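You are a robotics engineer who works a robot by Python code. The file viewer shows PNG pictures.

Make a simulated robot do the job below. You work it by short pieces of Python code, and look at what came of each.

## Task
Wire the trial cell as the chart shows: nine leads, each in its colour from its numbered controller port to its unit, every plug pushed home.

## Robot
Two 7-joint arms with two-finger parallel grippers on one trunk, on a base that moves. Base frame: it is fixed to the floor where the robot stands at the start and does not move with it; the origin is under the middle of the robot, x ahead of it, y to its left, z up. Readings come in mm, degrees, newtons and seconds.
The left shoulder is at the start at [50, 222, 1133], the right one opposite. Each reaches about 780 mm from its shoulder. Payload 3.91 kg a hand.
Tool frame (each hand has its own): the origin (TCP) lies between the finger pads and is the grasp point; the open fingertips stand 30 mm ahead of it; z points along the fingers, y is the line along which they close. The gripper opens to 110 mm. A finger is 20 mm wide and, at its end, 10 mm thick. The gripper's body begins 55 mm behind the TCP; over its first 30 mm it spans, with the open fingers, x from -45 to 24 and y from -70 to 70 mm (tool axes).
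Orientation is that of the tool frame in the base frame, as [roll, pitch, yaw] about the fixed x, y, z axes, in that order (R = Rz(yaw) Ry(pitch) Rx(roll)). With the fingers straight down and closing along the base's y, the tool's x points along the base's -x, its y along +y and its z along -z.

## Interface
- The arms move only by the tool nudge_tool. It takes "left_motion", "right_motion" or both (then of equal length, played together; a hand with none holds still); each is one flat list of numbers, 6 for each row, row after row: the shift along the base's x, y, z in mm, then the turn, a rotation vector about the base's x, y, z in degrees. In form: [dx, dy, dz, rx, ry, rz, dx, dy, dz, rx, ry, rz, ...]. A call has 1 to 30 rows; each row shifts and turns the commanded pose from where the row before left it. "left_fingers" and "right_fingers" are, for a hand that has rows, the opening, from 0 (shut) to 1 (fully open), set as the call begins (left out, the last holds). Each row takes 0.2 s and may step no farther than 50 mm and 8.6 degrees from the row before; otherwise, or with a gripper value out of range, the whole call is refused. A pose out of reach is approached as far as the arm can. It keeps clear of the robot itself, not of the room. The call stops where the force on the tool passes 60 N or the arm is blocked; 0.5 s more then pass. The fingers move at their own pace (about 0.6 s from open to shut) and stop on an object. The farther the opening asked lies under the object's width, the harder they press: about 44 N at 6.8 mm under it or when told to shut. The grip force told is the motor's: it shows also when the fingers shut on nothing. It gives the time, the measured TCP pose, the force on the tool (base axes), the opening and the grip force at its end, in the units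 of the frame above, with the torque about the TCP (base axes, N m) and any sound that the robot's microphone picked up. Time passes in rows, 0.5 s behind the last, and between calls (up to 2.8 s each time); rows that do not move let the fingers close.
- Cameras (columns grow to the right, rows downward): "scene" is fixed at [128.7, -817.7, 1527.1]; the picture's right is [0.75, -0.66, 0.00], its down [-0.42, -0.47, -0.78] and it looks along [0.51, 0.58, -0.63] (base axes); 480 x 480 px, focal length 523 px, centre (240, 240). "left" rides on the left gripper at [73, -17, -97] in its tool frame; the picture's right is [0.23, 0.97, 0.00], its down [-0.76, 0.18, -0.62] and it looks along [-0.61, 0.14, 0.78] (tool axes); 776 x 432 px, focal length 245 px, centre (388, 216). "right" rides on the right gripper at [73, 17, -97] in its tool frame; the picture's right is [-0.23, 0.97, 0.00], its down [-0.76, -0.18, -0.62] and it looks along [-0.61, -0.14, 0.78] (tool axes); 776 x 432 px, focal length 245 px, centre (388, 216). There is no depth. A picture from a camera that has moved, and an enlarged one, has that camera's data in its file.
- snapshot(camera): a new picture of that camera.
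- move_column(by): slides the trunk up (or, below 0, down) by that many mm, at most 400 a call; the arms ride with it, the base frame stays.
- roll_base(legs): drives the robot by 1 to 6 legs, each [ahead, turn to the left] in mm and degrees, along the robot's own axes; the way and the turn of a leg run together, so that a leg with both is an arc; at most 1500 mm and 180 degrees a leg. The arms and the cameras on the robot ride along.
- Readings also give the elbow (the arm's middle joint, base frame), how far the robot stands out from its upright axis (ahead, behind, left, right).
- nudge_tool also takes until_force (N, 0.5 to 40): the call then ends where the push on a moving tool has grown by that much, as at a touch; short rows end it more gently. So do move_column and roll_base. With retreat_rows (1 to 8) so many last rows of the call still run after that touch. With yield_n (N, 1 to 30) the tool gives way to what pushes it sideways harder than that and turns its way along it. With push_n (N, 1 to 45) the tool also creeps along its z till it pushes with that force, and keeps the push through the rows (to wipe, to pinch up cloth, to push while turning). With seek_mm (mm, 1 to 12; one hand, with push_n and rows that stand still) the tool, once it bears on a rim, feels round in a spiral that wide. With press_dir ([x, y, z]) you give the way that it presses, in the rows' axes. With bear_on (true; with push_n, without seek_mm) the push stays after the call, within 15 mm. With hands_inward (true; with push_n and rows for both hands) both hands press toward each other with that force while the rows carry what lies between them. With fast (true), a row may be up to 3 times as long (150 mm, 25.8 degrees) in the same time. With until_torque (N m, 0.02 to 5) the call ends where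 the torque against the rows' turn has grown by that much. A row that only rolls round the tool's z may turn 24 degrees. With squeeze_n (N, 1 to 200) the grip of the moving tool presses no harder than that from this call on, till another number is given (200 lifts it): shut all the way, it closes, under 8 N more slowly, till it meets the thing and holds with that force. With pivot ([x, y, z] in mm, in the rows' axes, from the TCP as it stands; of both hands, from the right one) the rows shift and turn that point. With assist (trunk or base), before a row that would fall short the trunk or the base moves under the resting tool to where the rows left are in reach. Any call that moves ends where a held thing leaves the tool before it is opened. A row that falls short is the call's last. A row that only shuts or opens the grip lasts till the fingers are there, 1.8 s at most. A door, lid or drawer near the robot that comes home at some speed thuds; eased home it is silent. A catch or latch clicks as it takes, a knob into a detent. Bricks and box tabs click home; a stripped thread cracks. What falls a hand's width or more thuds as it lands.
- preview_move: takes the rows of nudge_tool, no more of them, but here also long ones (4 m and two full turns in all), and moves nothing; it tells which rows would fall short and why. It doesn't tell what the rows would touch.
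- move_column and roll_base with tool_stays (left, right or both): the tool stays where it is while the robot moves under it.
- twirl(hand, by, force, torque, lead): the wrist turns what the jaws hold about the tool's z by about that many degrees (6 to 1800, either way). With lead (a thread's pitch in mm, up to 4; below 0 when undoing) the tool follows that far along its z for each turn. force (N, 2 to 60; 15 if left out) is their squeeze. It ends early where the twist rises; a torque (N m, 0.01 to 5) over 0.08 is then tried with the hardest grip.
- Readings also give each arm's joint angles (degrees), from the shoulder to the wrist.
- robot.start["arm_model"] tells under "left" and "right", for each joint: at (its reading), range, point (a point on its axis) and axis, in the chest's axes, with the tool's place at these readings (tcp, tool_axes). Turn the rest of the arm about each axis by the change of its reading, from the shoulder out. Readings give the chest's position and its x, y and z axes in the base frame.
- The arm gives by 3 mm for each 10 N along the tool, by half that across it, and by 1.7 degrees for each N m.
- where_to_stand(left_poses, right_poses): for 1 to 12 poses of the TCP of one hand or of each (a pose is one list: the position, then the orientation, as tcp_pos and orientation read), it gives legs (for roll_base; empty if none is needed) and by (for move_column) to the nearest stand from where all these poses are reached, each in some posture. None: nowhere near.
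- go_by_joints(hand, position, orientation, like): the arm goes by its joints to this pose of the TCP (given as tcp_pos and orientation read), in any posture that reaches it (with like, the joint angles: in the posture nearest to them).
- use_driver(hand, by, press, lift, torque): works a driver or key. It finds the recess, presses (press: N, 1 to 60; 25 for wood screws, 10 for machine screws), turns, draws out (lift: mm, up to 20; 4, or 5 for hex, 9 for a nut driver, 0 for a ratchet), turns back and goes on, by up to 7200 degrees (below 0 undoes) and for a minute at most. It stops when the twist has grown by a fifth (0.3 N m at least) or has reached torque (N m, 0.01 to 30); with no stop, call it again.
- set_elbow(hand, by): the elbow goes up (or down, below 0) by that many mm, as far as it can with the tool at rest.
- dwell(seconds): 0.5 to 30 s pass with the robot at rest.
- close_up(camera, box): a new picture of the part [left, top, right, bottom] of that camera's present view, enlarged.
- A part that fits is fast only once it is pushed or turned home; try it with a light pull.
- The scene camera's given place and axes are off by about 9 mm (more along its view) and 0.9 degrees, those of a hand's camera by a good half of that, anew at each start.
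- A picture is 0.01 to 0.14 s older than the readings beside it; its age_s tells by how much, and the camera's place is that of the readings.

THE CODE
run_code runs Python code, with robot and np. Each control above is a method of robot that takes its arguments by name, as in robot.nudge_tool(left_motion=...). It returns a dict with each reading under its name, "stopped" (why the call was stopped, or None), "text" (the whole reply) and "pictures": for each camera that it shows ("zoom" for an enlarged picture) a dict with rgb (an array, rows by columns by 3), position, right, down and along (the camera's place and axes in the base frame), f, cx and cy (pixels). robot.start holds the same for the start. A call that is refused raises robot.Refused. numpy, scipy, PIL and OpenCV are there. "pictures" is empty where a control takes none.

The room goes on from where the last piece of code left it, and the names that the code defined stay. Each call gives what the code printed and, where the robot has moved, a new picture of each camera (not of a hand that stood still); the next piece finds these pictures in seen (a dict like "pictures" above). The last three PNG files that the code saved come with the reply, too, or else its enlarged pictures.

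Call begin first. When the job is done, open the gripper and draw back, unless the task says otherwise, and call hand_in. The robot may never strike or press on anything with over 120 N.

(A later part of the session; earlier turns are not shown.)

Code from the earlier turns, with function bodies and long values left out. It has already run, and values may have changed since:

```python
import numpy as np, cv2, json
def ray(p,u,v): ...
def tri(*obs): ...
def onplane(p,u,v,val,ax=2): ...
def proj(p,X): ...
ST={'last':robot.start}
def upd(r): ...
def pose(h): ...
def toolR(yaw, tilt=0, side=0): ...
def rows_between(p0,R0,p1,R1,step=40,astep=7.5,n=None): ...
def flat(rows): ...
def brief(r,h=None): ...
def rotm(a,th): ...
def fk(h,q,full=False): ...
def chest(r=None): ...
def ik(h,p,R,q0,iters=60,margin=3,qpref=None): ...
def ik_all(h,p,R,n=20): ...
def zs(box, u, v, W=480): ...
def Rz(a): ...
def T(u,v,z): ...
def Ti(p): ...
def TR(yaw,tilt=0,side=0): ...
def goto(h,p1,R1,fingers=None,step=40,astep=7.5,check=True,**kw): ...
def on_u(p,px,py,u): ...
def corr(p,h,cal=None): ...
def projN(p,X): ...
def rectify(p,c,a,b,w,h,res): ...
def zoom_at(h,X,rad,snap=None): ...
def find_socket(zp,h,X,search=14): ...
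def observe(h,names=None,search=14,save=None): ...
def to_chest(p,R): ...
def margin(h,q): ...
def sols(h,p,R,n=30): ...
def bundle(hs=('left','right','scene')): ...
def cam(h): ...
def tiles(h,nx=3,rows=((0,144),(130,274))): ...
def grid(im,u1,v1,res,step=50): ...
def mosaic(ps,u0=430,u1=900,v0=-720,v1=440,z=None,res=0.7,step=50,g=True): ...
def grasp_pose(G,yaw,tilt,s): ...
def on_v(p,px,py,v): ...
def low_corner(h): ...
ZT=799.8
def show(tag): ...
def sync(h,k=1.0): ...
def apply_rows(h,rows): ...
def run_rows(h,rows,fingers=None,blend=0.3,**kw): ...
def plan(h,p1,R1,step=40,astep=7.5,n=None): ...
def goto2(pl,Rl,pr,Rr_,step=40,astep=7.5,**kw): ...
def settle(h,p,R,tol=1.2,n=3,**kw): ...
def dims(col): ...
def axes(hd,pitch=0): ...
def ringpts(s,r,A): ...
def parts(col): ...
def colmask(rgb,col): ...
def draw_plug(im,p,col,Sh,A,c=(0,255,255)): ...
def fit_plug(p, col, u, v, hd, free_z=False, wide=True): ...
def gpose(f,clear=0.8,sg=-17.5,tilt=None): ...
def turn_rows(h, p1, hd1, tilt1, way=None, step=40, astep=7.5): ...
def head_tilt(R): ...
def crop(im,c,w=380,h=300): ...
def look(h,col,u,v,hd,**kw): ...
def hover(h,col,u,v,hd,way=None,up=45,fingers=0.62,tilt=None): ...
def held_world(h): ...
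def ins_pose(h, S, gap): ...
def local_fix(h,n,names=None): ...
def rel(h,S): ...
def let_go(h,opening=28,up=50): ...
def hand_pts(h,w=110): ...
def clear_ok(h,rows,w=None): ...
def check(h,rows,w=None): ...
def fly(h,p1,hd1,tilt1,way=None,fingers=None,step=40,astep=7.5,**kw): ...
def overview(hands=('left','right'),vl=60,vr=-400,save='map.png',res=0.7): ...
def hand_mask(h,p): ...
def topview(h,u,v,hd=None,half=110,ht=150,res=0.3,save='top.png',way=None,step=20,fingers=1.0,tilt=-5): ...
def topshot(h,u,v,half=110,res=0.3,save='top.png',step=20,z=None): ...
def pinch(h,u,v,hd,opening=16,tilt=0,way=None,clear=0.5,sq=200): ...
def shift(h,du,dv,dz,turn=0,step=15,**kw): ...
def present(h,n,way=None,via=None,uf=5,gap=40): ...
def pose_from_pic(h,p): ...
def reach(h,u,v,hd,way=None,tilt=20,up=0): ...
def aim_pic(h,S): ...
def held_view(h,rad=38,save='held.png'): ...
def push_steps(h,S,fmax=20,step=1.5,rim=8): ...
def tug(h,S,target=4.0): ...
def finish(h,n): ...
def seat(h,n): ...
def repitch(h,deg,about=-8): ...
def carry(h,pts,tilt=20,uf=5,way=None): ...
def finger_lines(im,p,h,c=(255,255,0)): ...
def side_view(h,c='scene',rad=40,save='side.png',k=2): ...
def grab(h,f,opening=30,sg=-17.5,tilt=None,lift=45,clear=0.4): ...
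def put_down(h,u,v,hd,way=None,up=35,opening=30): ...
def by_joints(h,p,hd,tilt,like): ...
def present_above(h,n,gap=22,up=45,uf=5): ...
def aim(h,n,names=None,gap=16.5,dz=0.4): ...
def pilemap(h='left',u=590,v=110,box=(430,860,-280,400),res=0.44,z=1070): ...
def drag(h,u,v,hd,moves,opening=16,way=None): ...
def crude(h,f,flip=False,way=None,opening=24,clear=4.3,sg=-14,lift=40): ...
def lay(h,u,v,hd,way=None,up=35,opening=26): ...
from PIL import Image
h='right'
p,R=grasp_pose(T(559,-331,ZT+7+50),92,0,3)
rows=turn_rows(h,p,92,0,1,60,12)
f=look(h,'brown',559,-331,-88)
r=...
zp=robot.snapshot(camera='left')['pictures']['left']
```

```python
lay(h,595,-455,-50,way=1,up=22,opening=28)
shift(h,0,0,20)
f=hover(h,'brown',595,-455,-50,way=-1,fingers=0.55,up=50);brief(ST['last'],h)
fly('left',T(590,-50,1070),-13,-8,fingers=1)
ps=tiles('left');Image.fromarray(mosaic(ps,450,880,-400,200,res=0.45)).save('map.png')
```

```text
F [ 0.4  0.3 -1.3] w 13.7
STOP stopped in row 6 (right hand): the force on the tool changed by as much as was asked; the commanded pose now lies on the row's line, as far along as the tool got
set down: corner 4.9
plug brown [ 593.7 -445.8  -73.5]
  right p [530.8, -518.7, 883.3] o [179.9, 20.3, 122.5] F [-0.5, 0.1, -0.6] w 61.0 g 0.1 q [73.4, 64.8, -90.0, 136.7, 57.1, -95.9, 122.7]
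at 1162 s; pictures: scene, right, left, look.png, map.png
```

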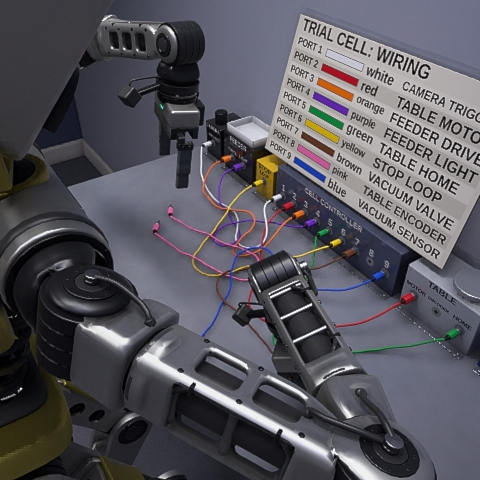

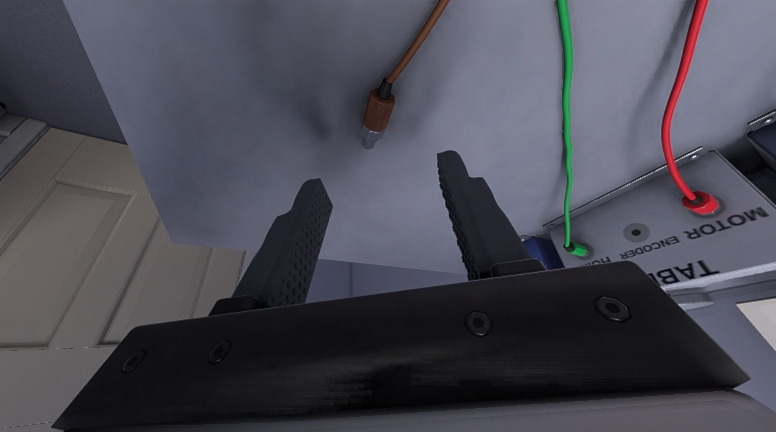

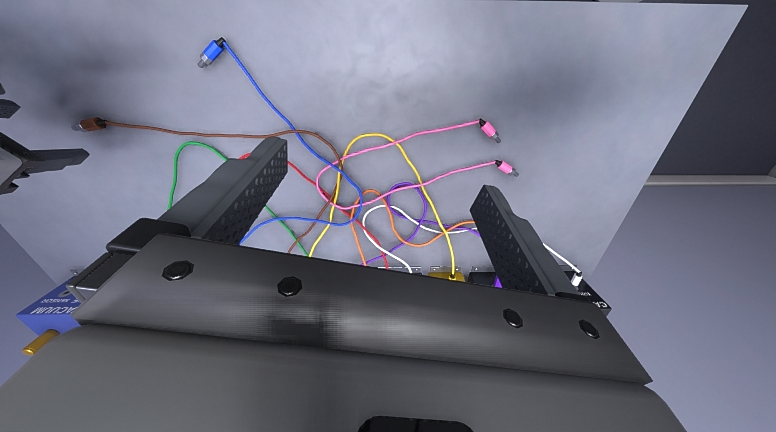

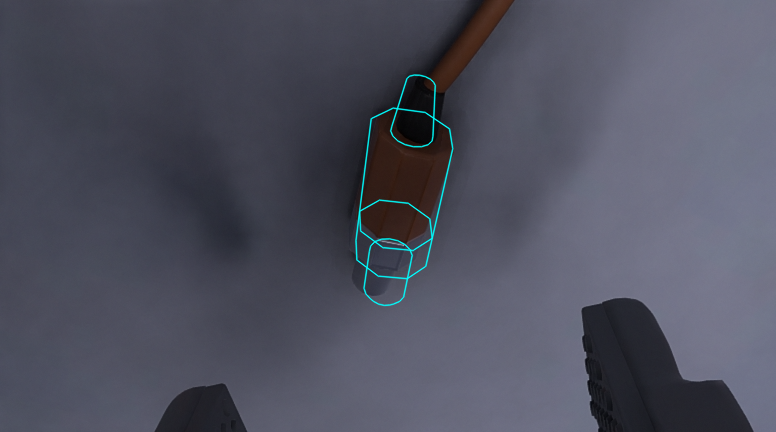

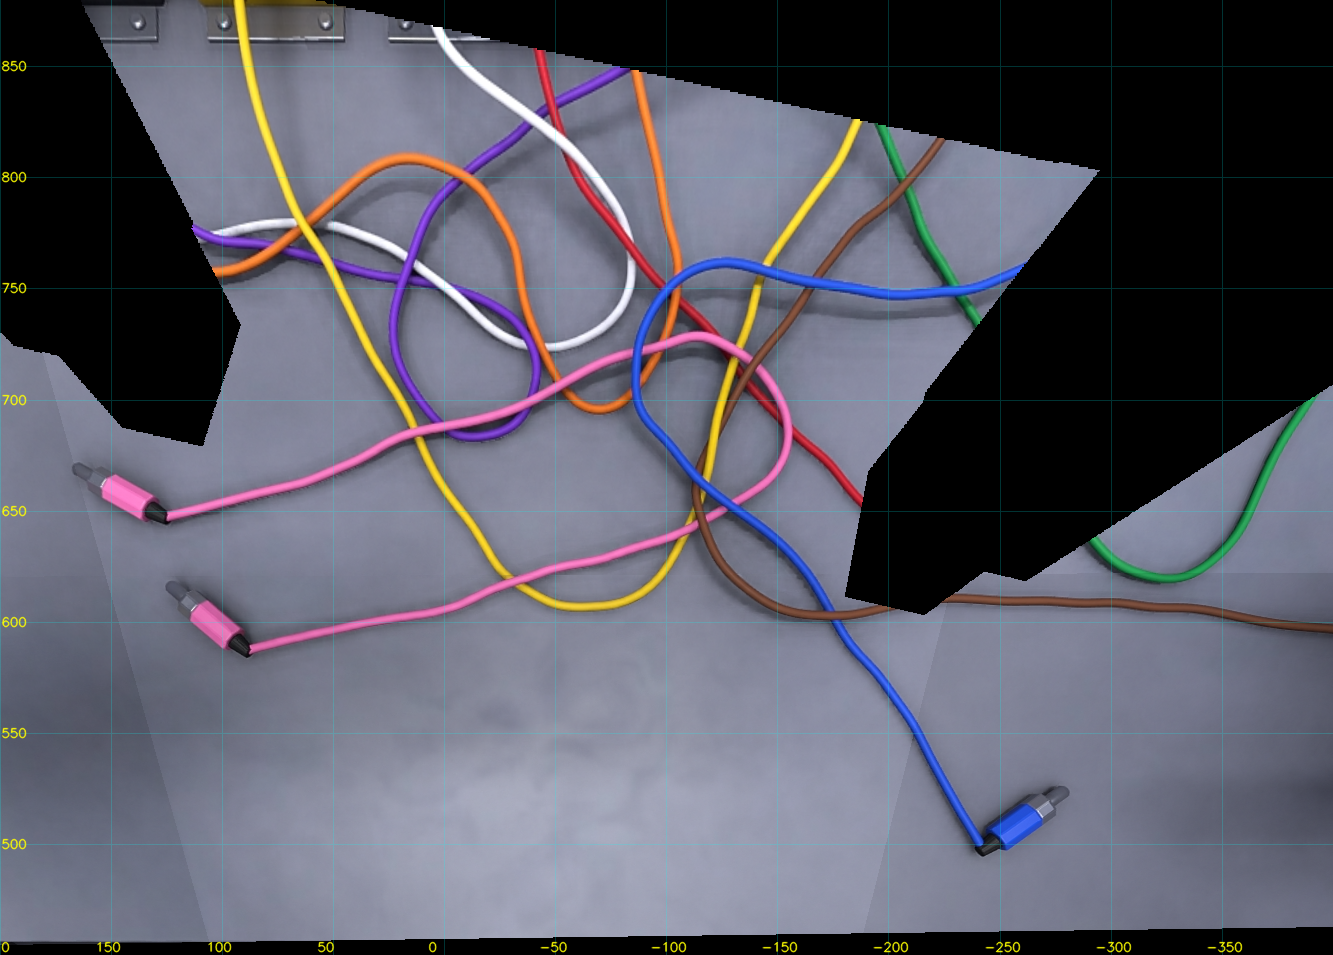

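```python
zp=zoom_at('left',T(635,-150,ZT+4),60);Image.fromarray(zp['rgb']).save('z.png')
f=hover(h,'brown',593.5,-445.5,-77,fingers=0.55,up=45);brief(ST['last'],h)
a=np.clip(255*(f['im']/255.)**0.6,0,255).astype(np.uint8);Image.fromarray(a).save('look.png')
```

```text
plug brown [ 593.2 -448.   -82.9]
  right p [531.5, -507.6, 877.3] o [179.7, 20.4, 95.7] F [-0.3, 0.4, -0.6] w 61.0 g 0.1 q [73.4, 56.9, -89.6, 130.2, 64.2, -103.2, 150.1]
at 1163 s; pictures: scene, right, z.png, look.png
```

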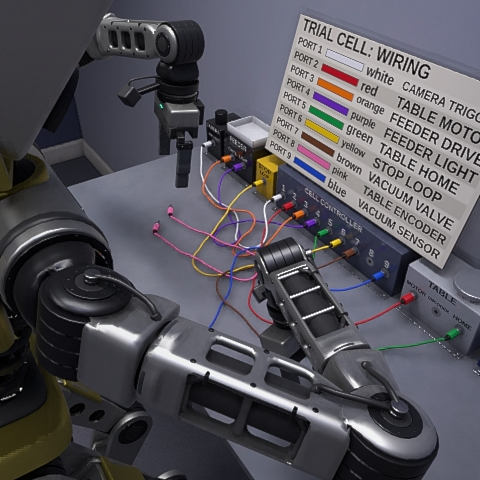

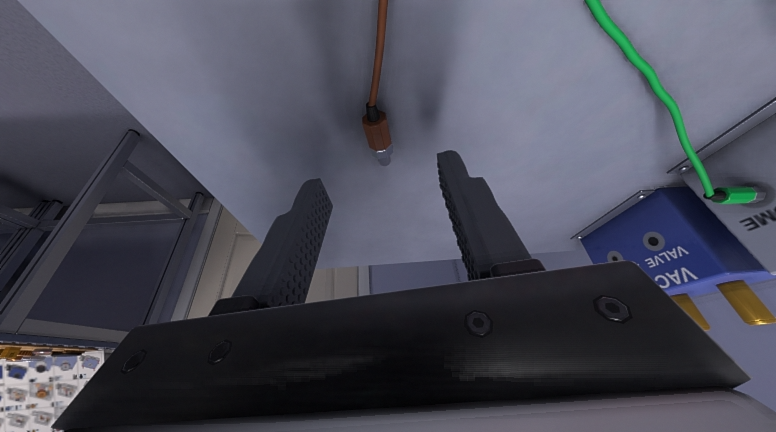

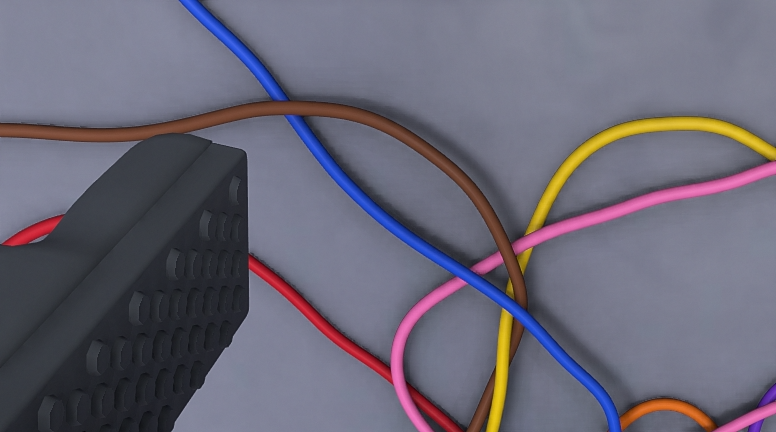

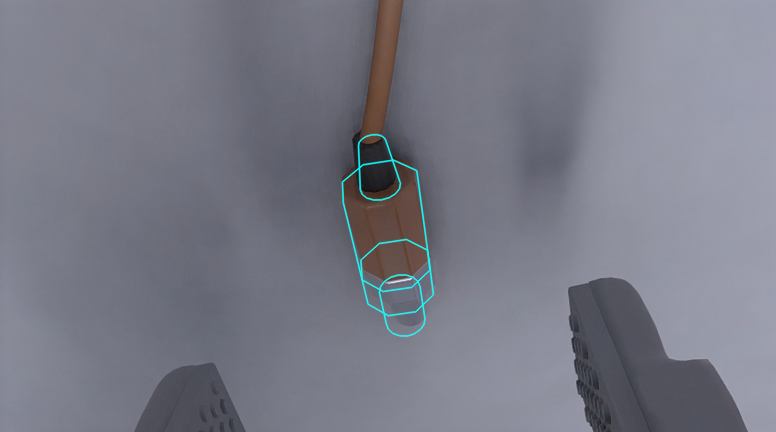

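```python
zp=f['pic']
zl=corr(zoom_at('left',T(593,-446,ZT+7),35),'left')
def plugpose(col,u,v,hd):
    w=dims(col)[0];A=axes(hd);return T(u,v,ZT+w/2)+A[:,0]*17.75,A
ims=[]
for (u,v,hd) in [(593.2,-448,-82.9),(593.3,-446,-79),(593.3,-445,-76)]:
    Sh,A=plugpose('brown',u,v,hd)
    a=np.clip(255*(zp['rgb']/255.)**0.6,0,255).astype(np.uint8)
    ims.append(cv2.resize(draw_plug(a,zp,'brown',Sh,A)[100:370,300:480],None,fx=2,fy=2,interpolation=cv2.INTER_CUBIC))
a=np.clip(255*(zp['rgb']/255.)**0.6,0,255).astype(np.uint8)
ims.append(cv2.resize(a[100:370,300:480],None,fx=2,fy=2,interpolation=cv2.INTER_CUBIC))
Image.fromarray(np.hstack(ims)).save('look.png')
Image.fromarray(np.clip(255*(zl['rgb']/255.)**0.6,0,255).astype(np.uint8)).save('z.png')
```

```text
at 1163 s; pictures: look.png, z.png
```

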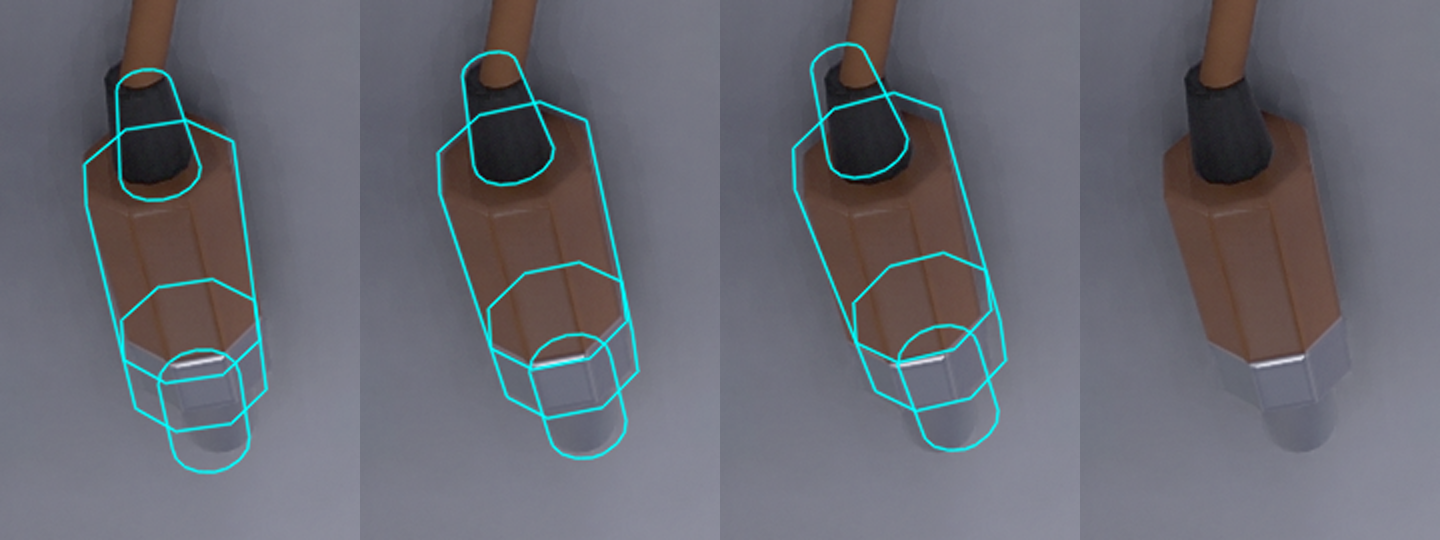

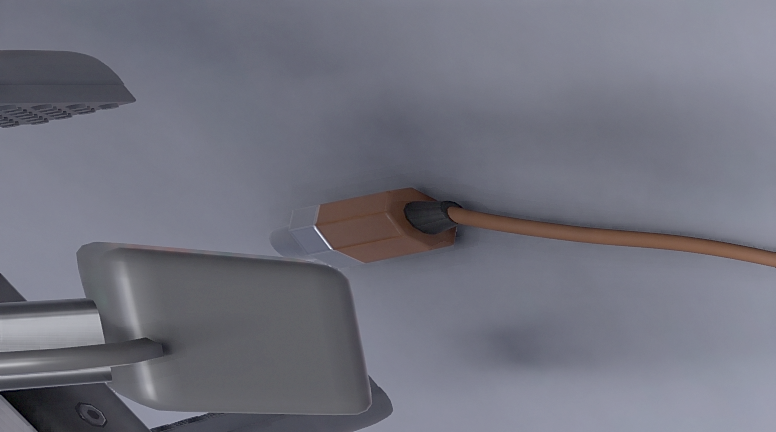

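```python
def manual(col,u,v,hd):
    Sh,A=plugpose(col,u,v,hd);return dict(col=col,x=np.array([u,v,hd],float),Sh=Sh,A=A)
f=manual('brown',593.3,-446.3,-80)
r=grab(h,f,opening=28,lift=35)
if r: held_view(h)
```

```text
err above [ 1.3 -0.4 -0.2]
corner above table -0.4 err [ 0.6  0.2 -0.8] Fz 2.1
width 13.7 grip 43.9 F [0.7, 0.7, 2.5] Sh in tool [-16.    0.   31.4]
lifted: width 13.7 F [0.2, 0.0, -0.8]
at 1171 s; pictures: scene, right, held.png
```

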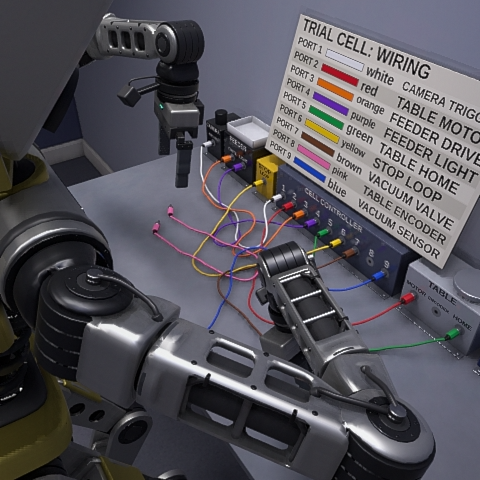

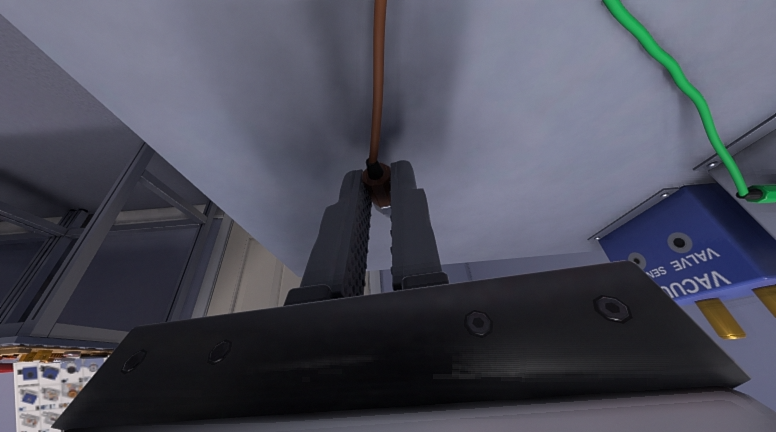

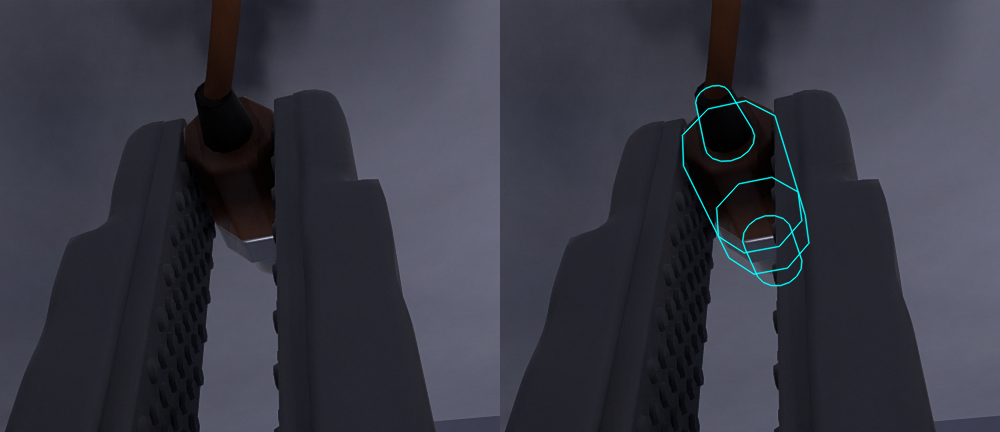

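```python
ok=carry(h,[(660,-480,38,-62),(720,-515,40,-40),(770,-545,42,-20)],tilt=20,uf=4)
ps=tiles('left');Image.fromarray(mosaic(ps,450,880,-450,150,res=0.45)).save('map.png')
```

```text
(660, -480, 38, -62) F [-0.2  0.7 -0.1] w 13.7 q7 121.1
(720, -515, 40, -40) F [-0.2  0.2  0.5] w 13.7 q7 88.6
(770, -545, 42, -20) F [-0.3  0.1  0.2] w 13.7 q7 57.3
at 1180 s; pictures: scene, right, map.png
```

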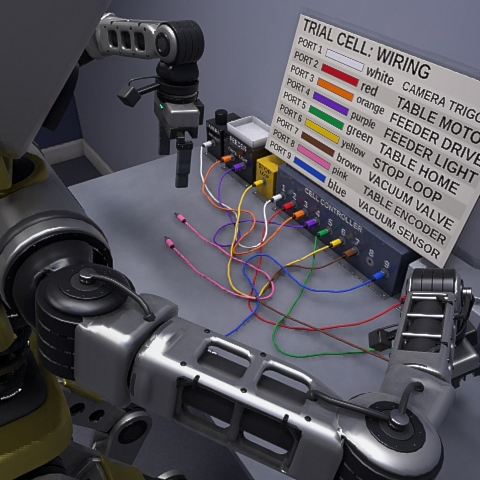

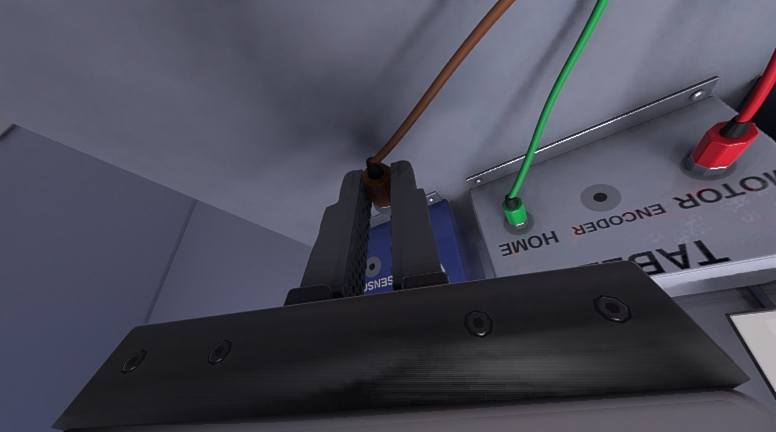

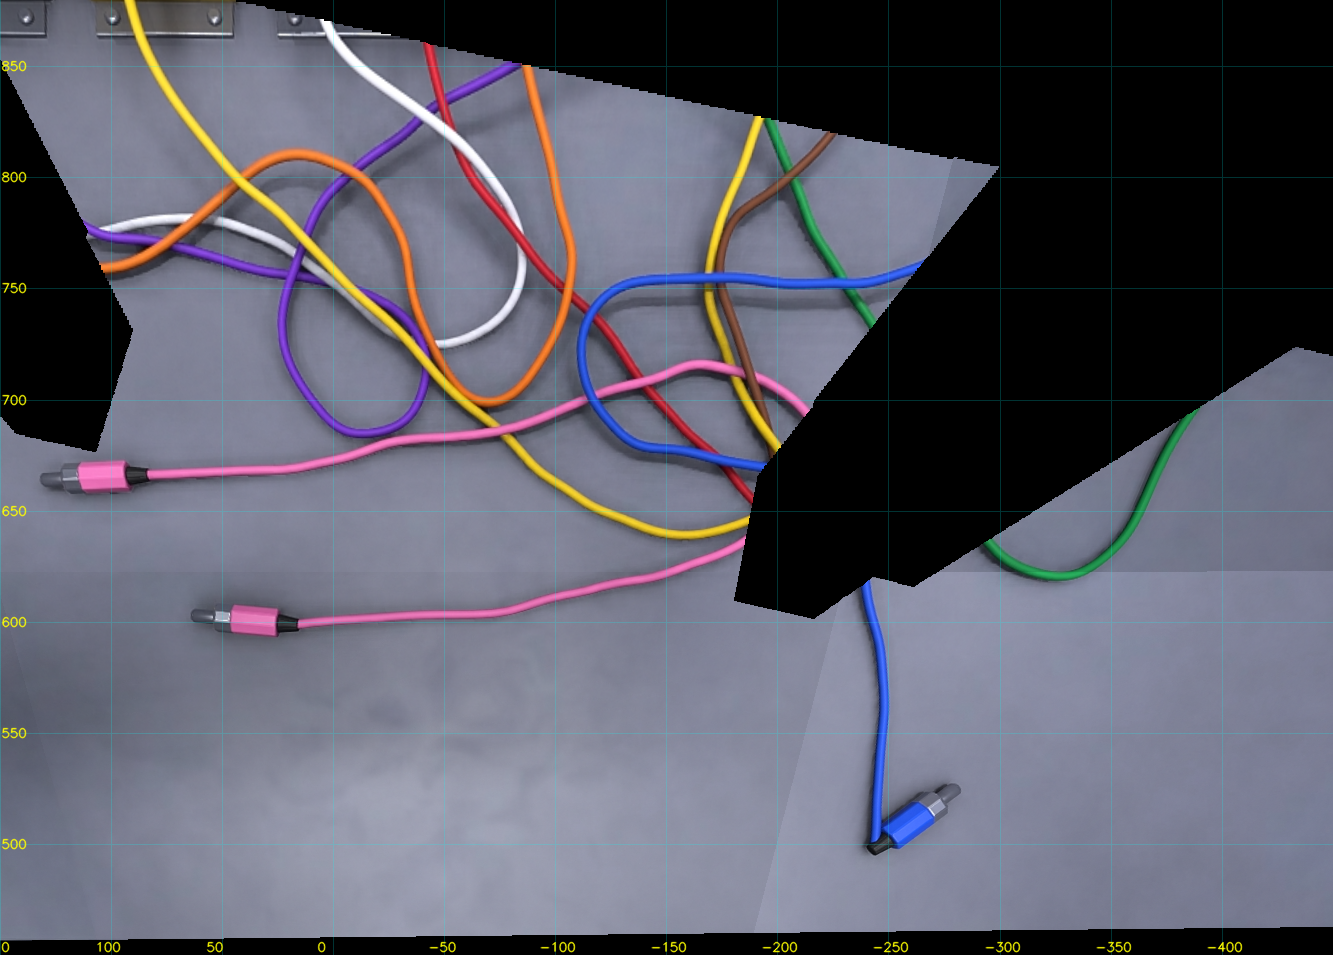

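```python
if present(h,'valve',uf=4):
    aim(h,'valve')
zp=zoom_at('left',T(680,-225,ZT+4),90);Image.fromarray(zp['rgb']).save('z.png')
```

```text
F [-0.7 -0.2 -0.3] w 13.7 q [76.5, 58.5, -87.0, 77.9, 77.1, -61.1, 22.2]
right {'enc': ([0.1, -0.6], np.float64(7.1))}
local fix [-0.1  0.  -0.5]
rel [-16.6  -0.8   1. ]
at 1185 s; pictures: scene, right, aim.png, z.png
```

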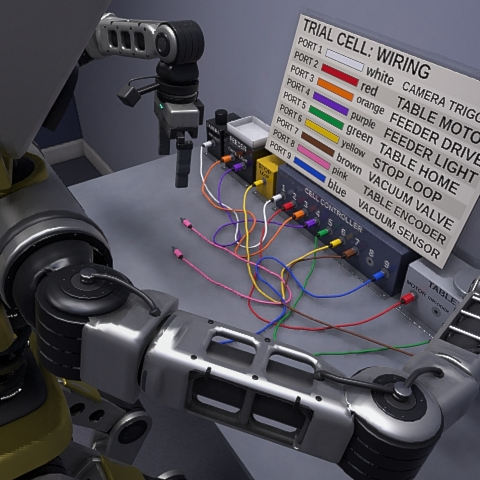

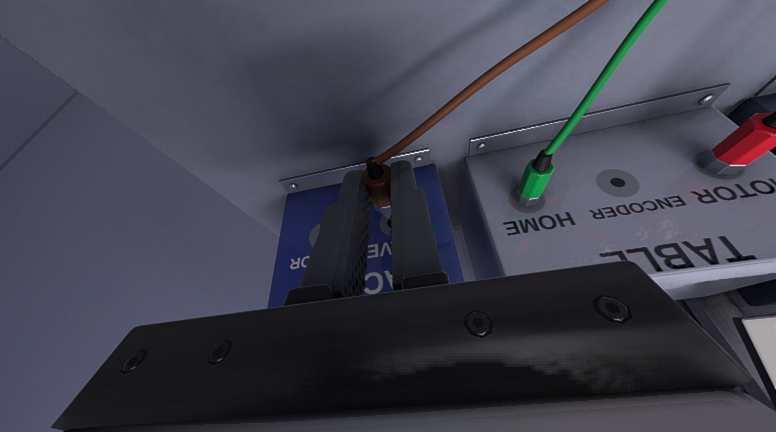

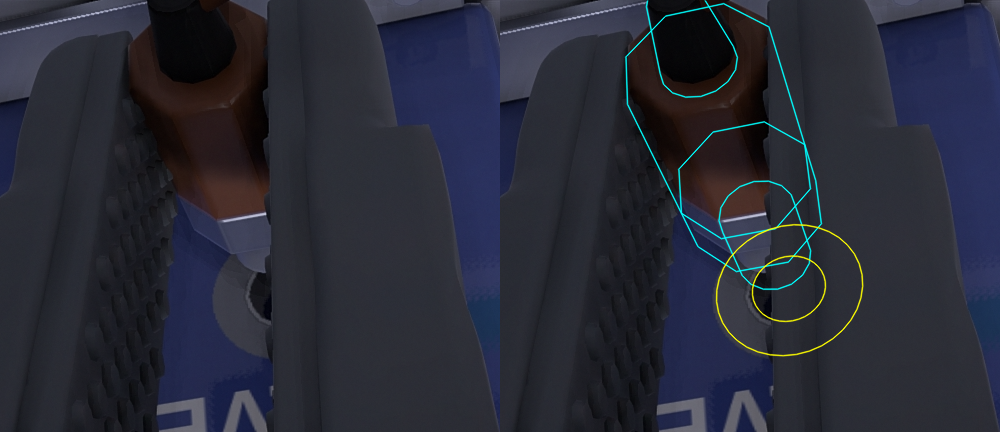

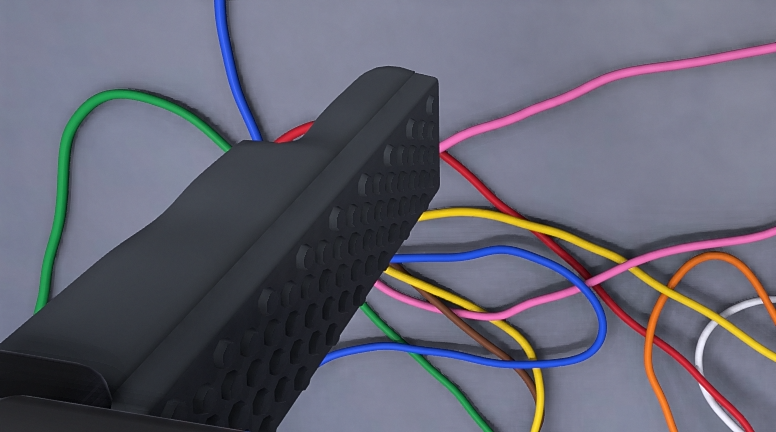

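```python
shift(h,0,-0.5,0,blend=0)
ok=seat(h,'valve');print(ok)
```

```text
0 [-15.4   0.7   1. ] F [-0.5 -0.1  0. ] tilt 20.0
  1 [-13.9  -0.6   0.2] F [-0.4  0.6 -0.6] tilt 20.0
  2 [-12.2  -0.5  -0.4] F [-0.1  0.5 -0.4] tilt 20.0
  3 [-11.9  -1.6  -0.2] F [-0.1  0.4 -0.4] tilt 20.0
  4 [-9.7 -0.8  0.1] F [-0.1  1.1  0. ] tilt 20.0
  5 [-7.8  0.2  1.9] F [-1.1  0.7  0.4] tilt 20.2
  6 [-4.6 -0.8  1.6] F [-2.6  1.8  1.9] tilt 20.0
  7 [-5.8 -0.1  1.9] F [-4.8  3.   2.4] tilt 19.9
  8 [-4.1 -0.3  1.9] F [-4.9  2.2  2.4] tilt 19.9
  9 [-3.7 -0.3  1.8] F [-7.1  1.7  2.9] tilt 20.0
  10 [-3.4  0.1  1.1] F [-8.4  0.8  3.3] tilt 19.9
  11 [-2.9  0.5  1.5] F [-9.9  1.5  3.6] tilt 19.8
  12 [0.3 0.2 2.2] F [-11.1   2.3   3.5] tilt 19.6
  >> ['heard: snap']
  13 [ 1.8 -0.6  1.4] F [-9.2  2.4  2. ] tilt 19.4
  tug [ 1.8 -0.6  1.4] [1.9 0.8 2.3] F [6.9 1.6 0.3] True
{'motor': 'red', 'light': 'purple', 'p4': 'purple', 'p2': 'red', 'cam': 'white', 'p1': 'white', 'drive': 'orange', 'p3': 'orange', 'p5': 'green', 'home': 'green', 'stop': 'yellow', 'p6': 'yellow', 'p7': 'brown', 'p9': 'blue', 'valve': 'brown'}
True
at 1203 s; pictures: scene, right, seat.png
```

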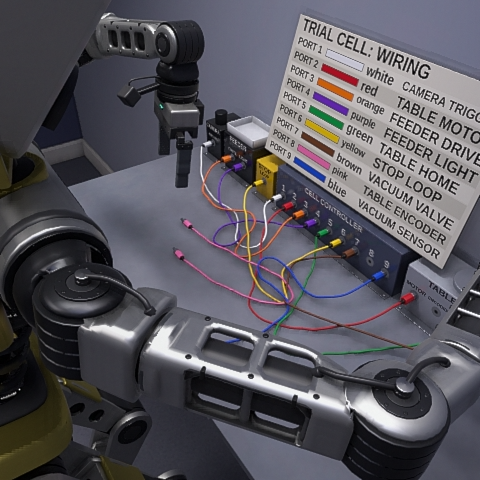

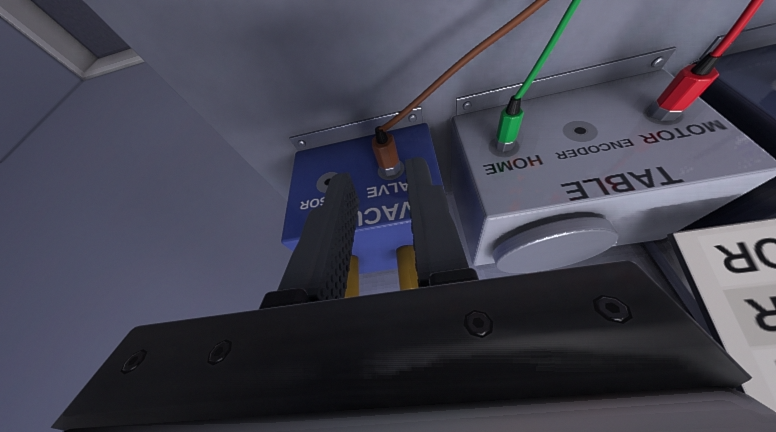

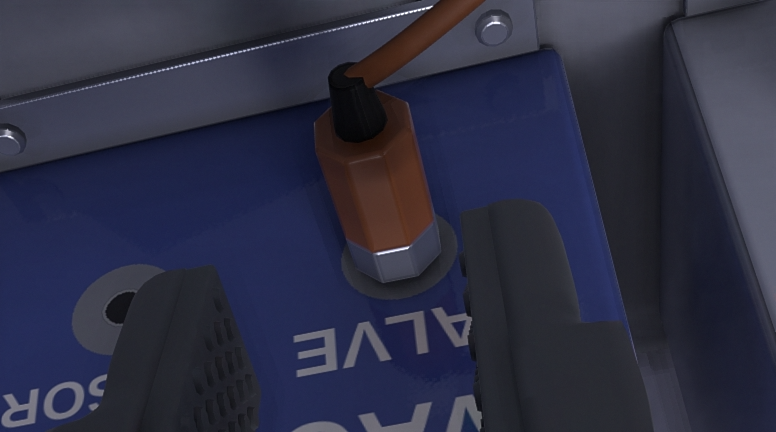

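```python
shift(h,-60,0,30)
fly('right',T(610,-420,1070),13,-8,fingers=0)
fly('left',T(610,-60,1070),-13,-8,fingers=0)
ps=tiles('left')+tiles('right');Image.fromarray(mosaic(ps,450,890,-650,130,res=0.55)).save('map.png')
```

```text
at 1207 s; pictures: scene, right, left, map.png
```

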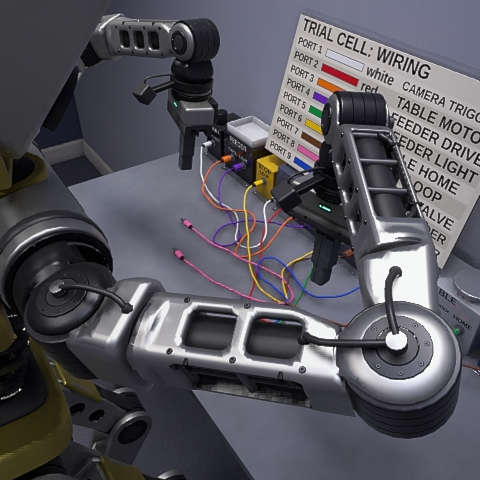

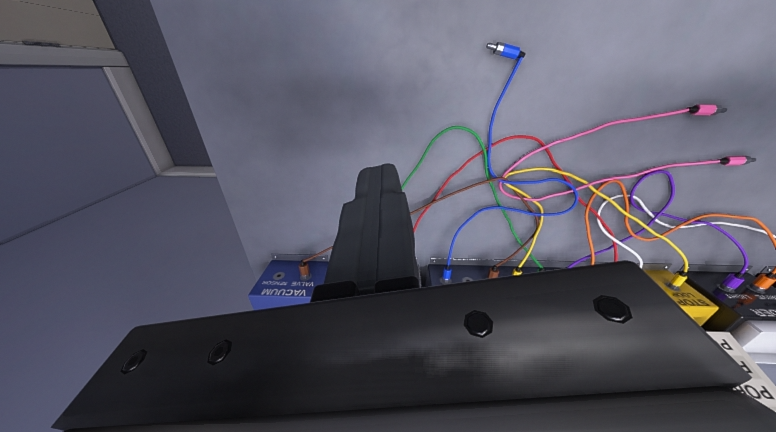

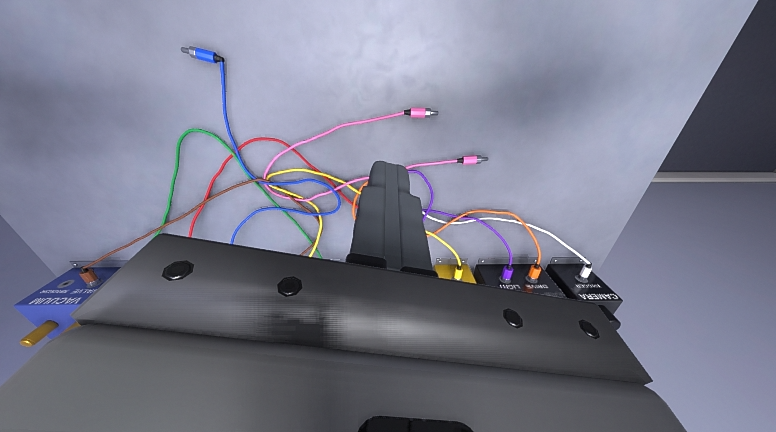

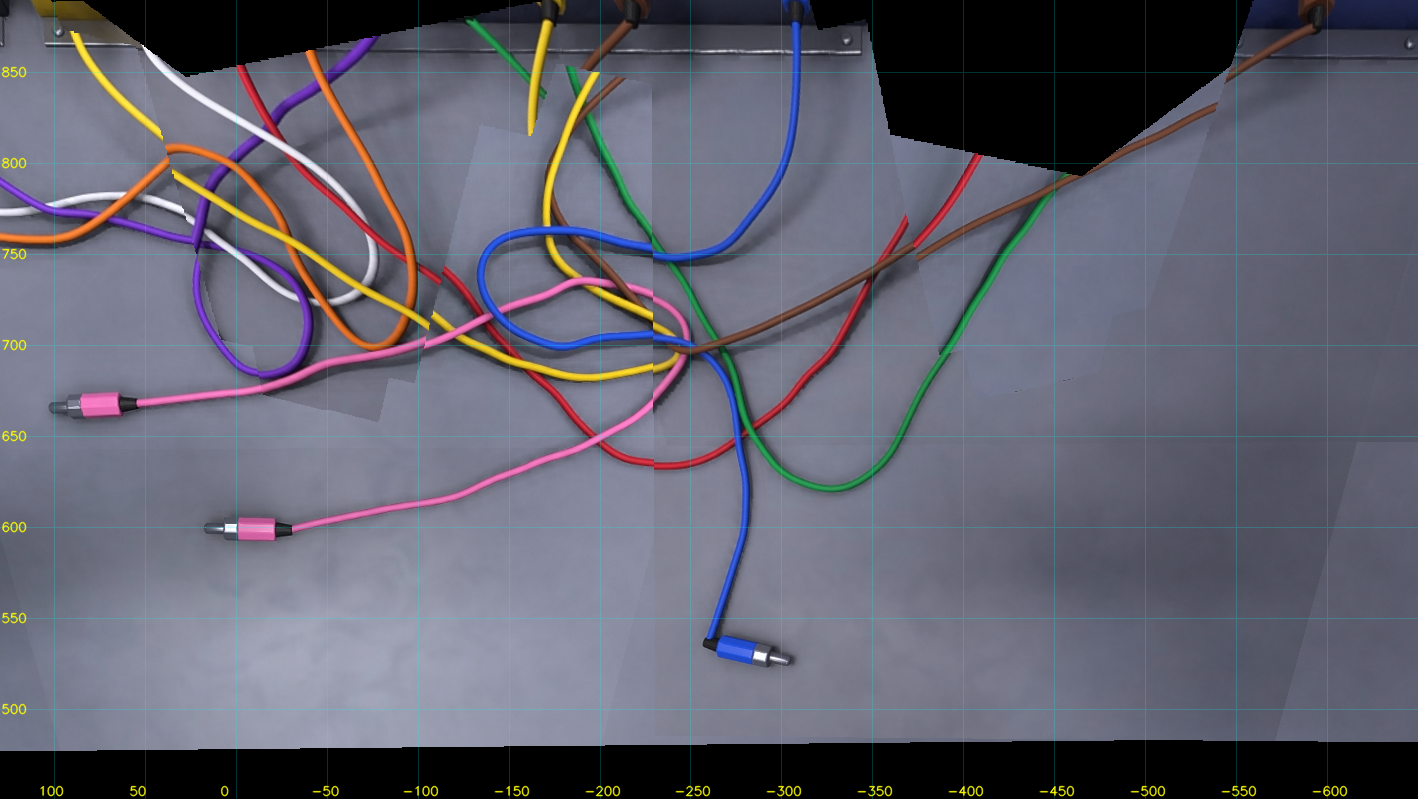

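```python
h='right'
fly('left',T(600,0,1070),-13,-8,fingers=0)
p,R=grasp_pose(T(531,-276,ZT+7+50),78,0,3)
rows=turn_rows(h,p,78,0,1,60,12)
t=robot.preview_move(right_motion=flat(rows))['text'].split('\n')[0];print(t)
if 'every row' in t:
    r=fly(h,p,78,0,way=1,fingers=0.55);brief(r,h)
    f=look(h,'blue',531,-276,-102);Image.fromarray(f['im']).save('look.png')
```

```text
every row is in reach
  right p [492.3, -340.8, 883.0] o [-179.8, -0.2, -109.0] F [0.0, 0.5, 0.1] w 59.9 g 0.1 q [84.2, 35.4, -99.4, 134.1, 77.6, -84.4, 21.5]
plug blue [ 532.4 -279.3 -102.9]
at 1210 s; pictures: scene, right, left, look.png
```

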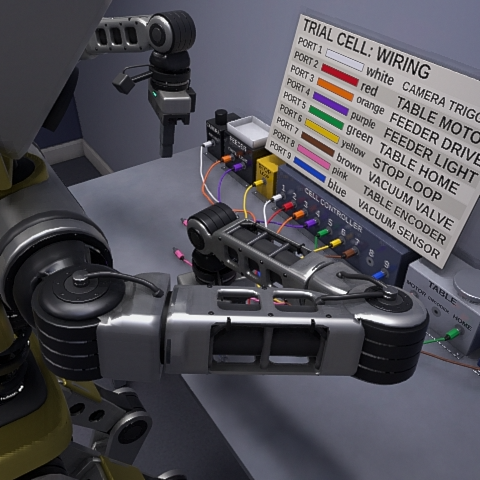

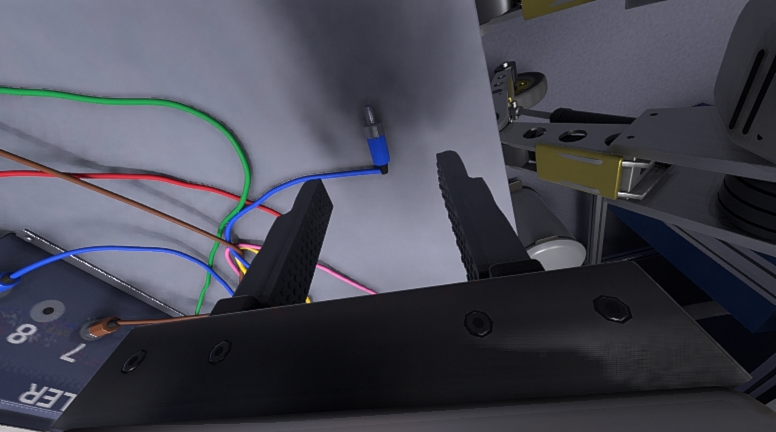

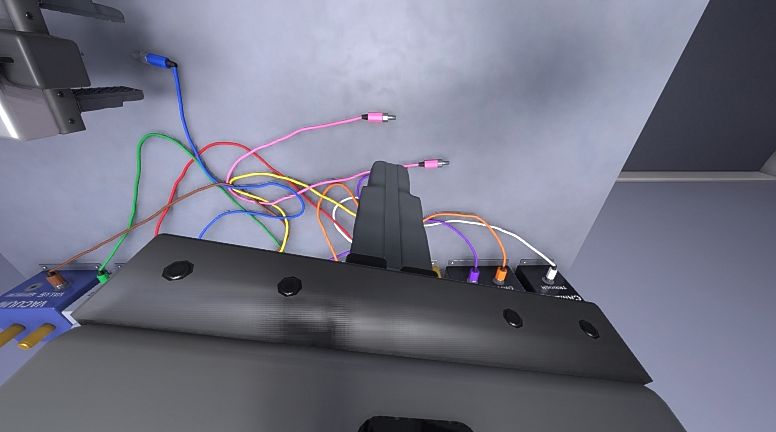

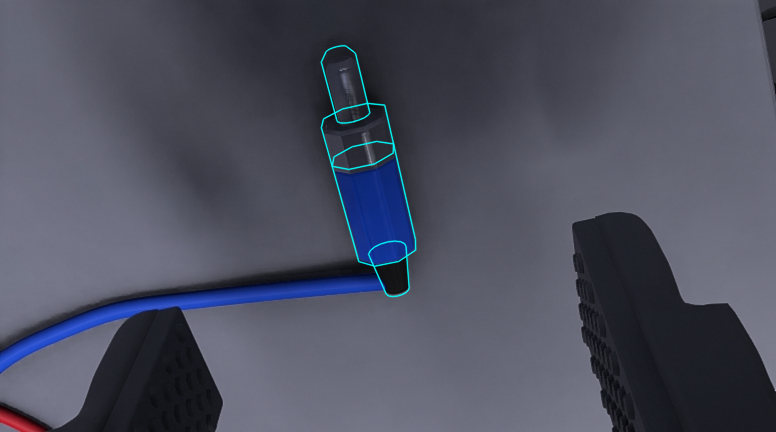

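```python
r=crude(h,f,flip=True,opening=24,lift=20)
if r and 9<r[h+'_gripper_width']<13:
    for m in [(15,-70,0,10),(25,-70,0,10),(25,-60,0,10)]:
        r=shift(h,*m[:3],turn=m[3],until_force=3.5);print(Ti(r[h+'_force']),r[h+'_gripper_width'],r['stopped'])
        if r['stopped']: break
zp=zoom_at('left',T(700,-235,ZT+4),130);Image.fromarray(zp['rgb']).save('z.png')
```

```text
corner above table 3.3
width 11.3 grip 25.1
lifted: width 11.3 F [0.3, -0.1, -0.7]
[0.7 0.3 0.3] 11.3 None
[-0.4 -0.1 -0.6] 11.3 None
[0.8 0.5 0. ] 11.3 None
at 1226 s; pictures: scene, right, z.png
```

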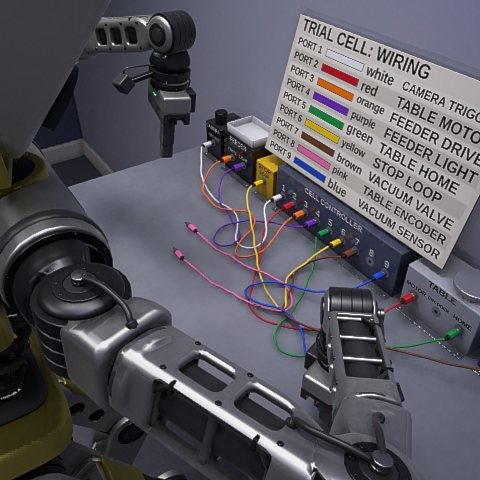

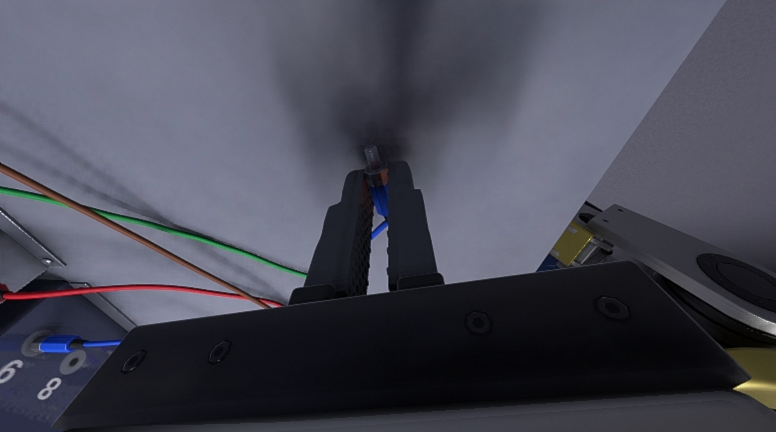

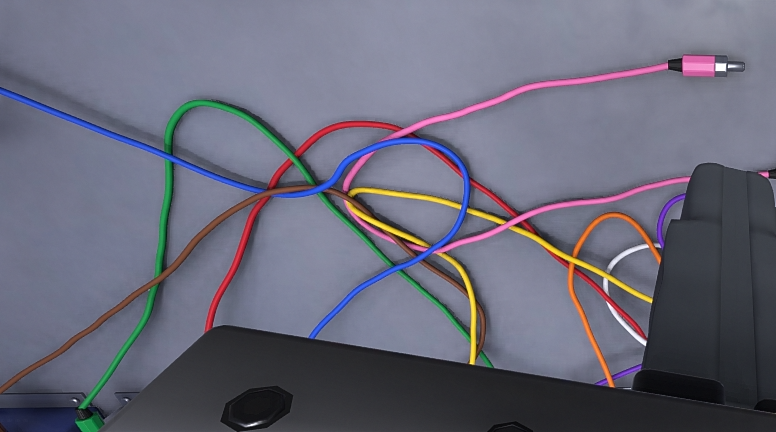

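```python
for m in [(25,-55,0,10),(25,-50,0,10)]:
    r=shift(h,*m[:3],turn=m[3],until_force=3.5);print(Ti(r[h+'_force']),r[h+'_gripper_width'],r['stopped'])
    if r['stopped']: break
print(Ti(pose(h)[0]))
zp=zoom_at('left',T(700,-275,ZT+4),130);Image.fromarray(zp['rgb']).save('z.png')
```

```text
[ 0.1 -0.8 -0.1] 11.3 None
[-0.   1.1  0.6] 11.3 None
[ 647.6 -588.4  853.4]
at 1232 s; pictures: scene, right, z.png
```

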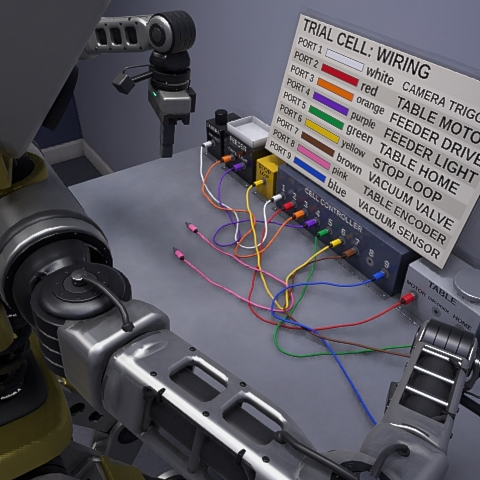

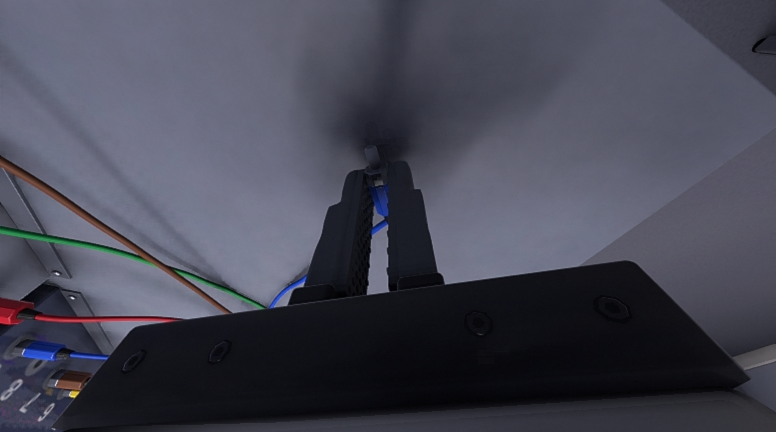

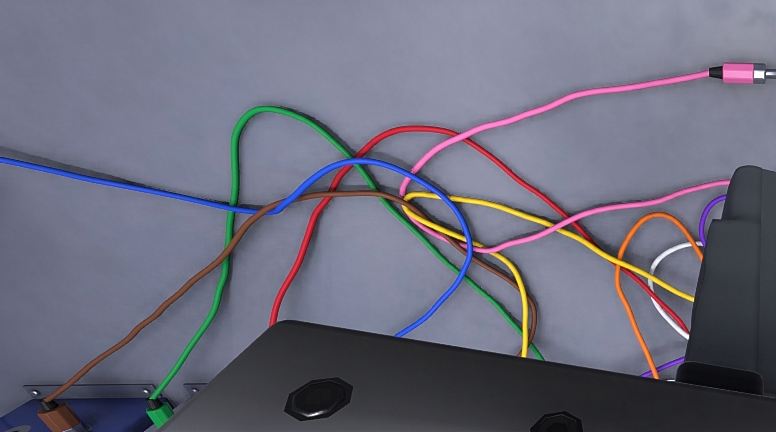

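```python
r=shift(h,25,-20,0,until_force=3.5)
lay(h,680,-590,-50,up=20,opening=24)
shift(h,0,0,20)
zl=corr(zoom_at(h,T(680,-590,ZT+7),42),h);Image.fromarray(zl['rgb']).save('z.png')
f=hover(h,'blue',680,-587,-60,way=-1,tilt=17.5,fingers=0.55,up=50);brief(ST['last'],h)
Image.fromarray(np.clip(255*(f['im']/255.)**0.6,0,255).astype(np.uint8)).save('look.png')
```

```text
F [ 0.  -0.4 -0.3] w 11.3
set down: corner 2.8
plug blue [ 678.6 -584.8  -50.4]
  right p [598.1, -659.8, 884.5] o [179.5, 17.0, 112.4] F [-0.3, -0.1, -0.3] w 61.2 g 0.1 q [84.1, 73.5, -96.5, 109.4, 67.0, -81.1, 99.8]
at 1246 s; pictures: scene, right, z.png, look.png
```

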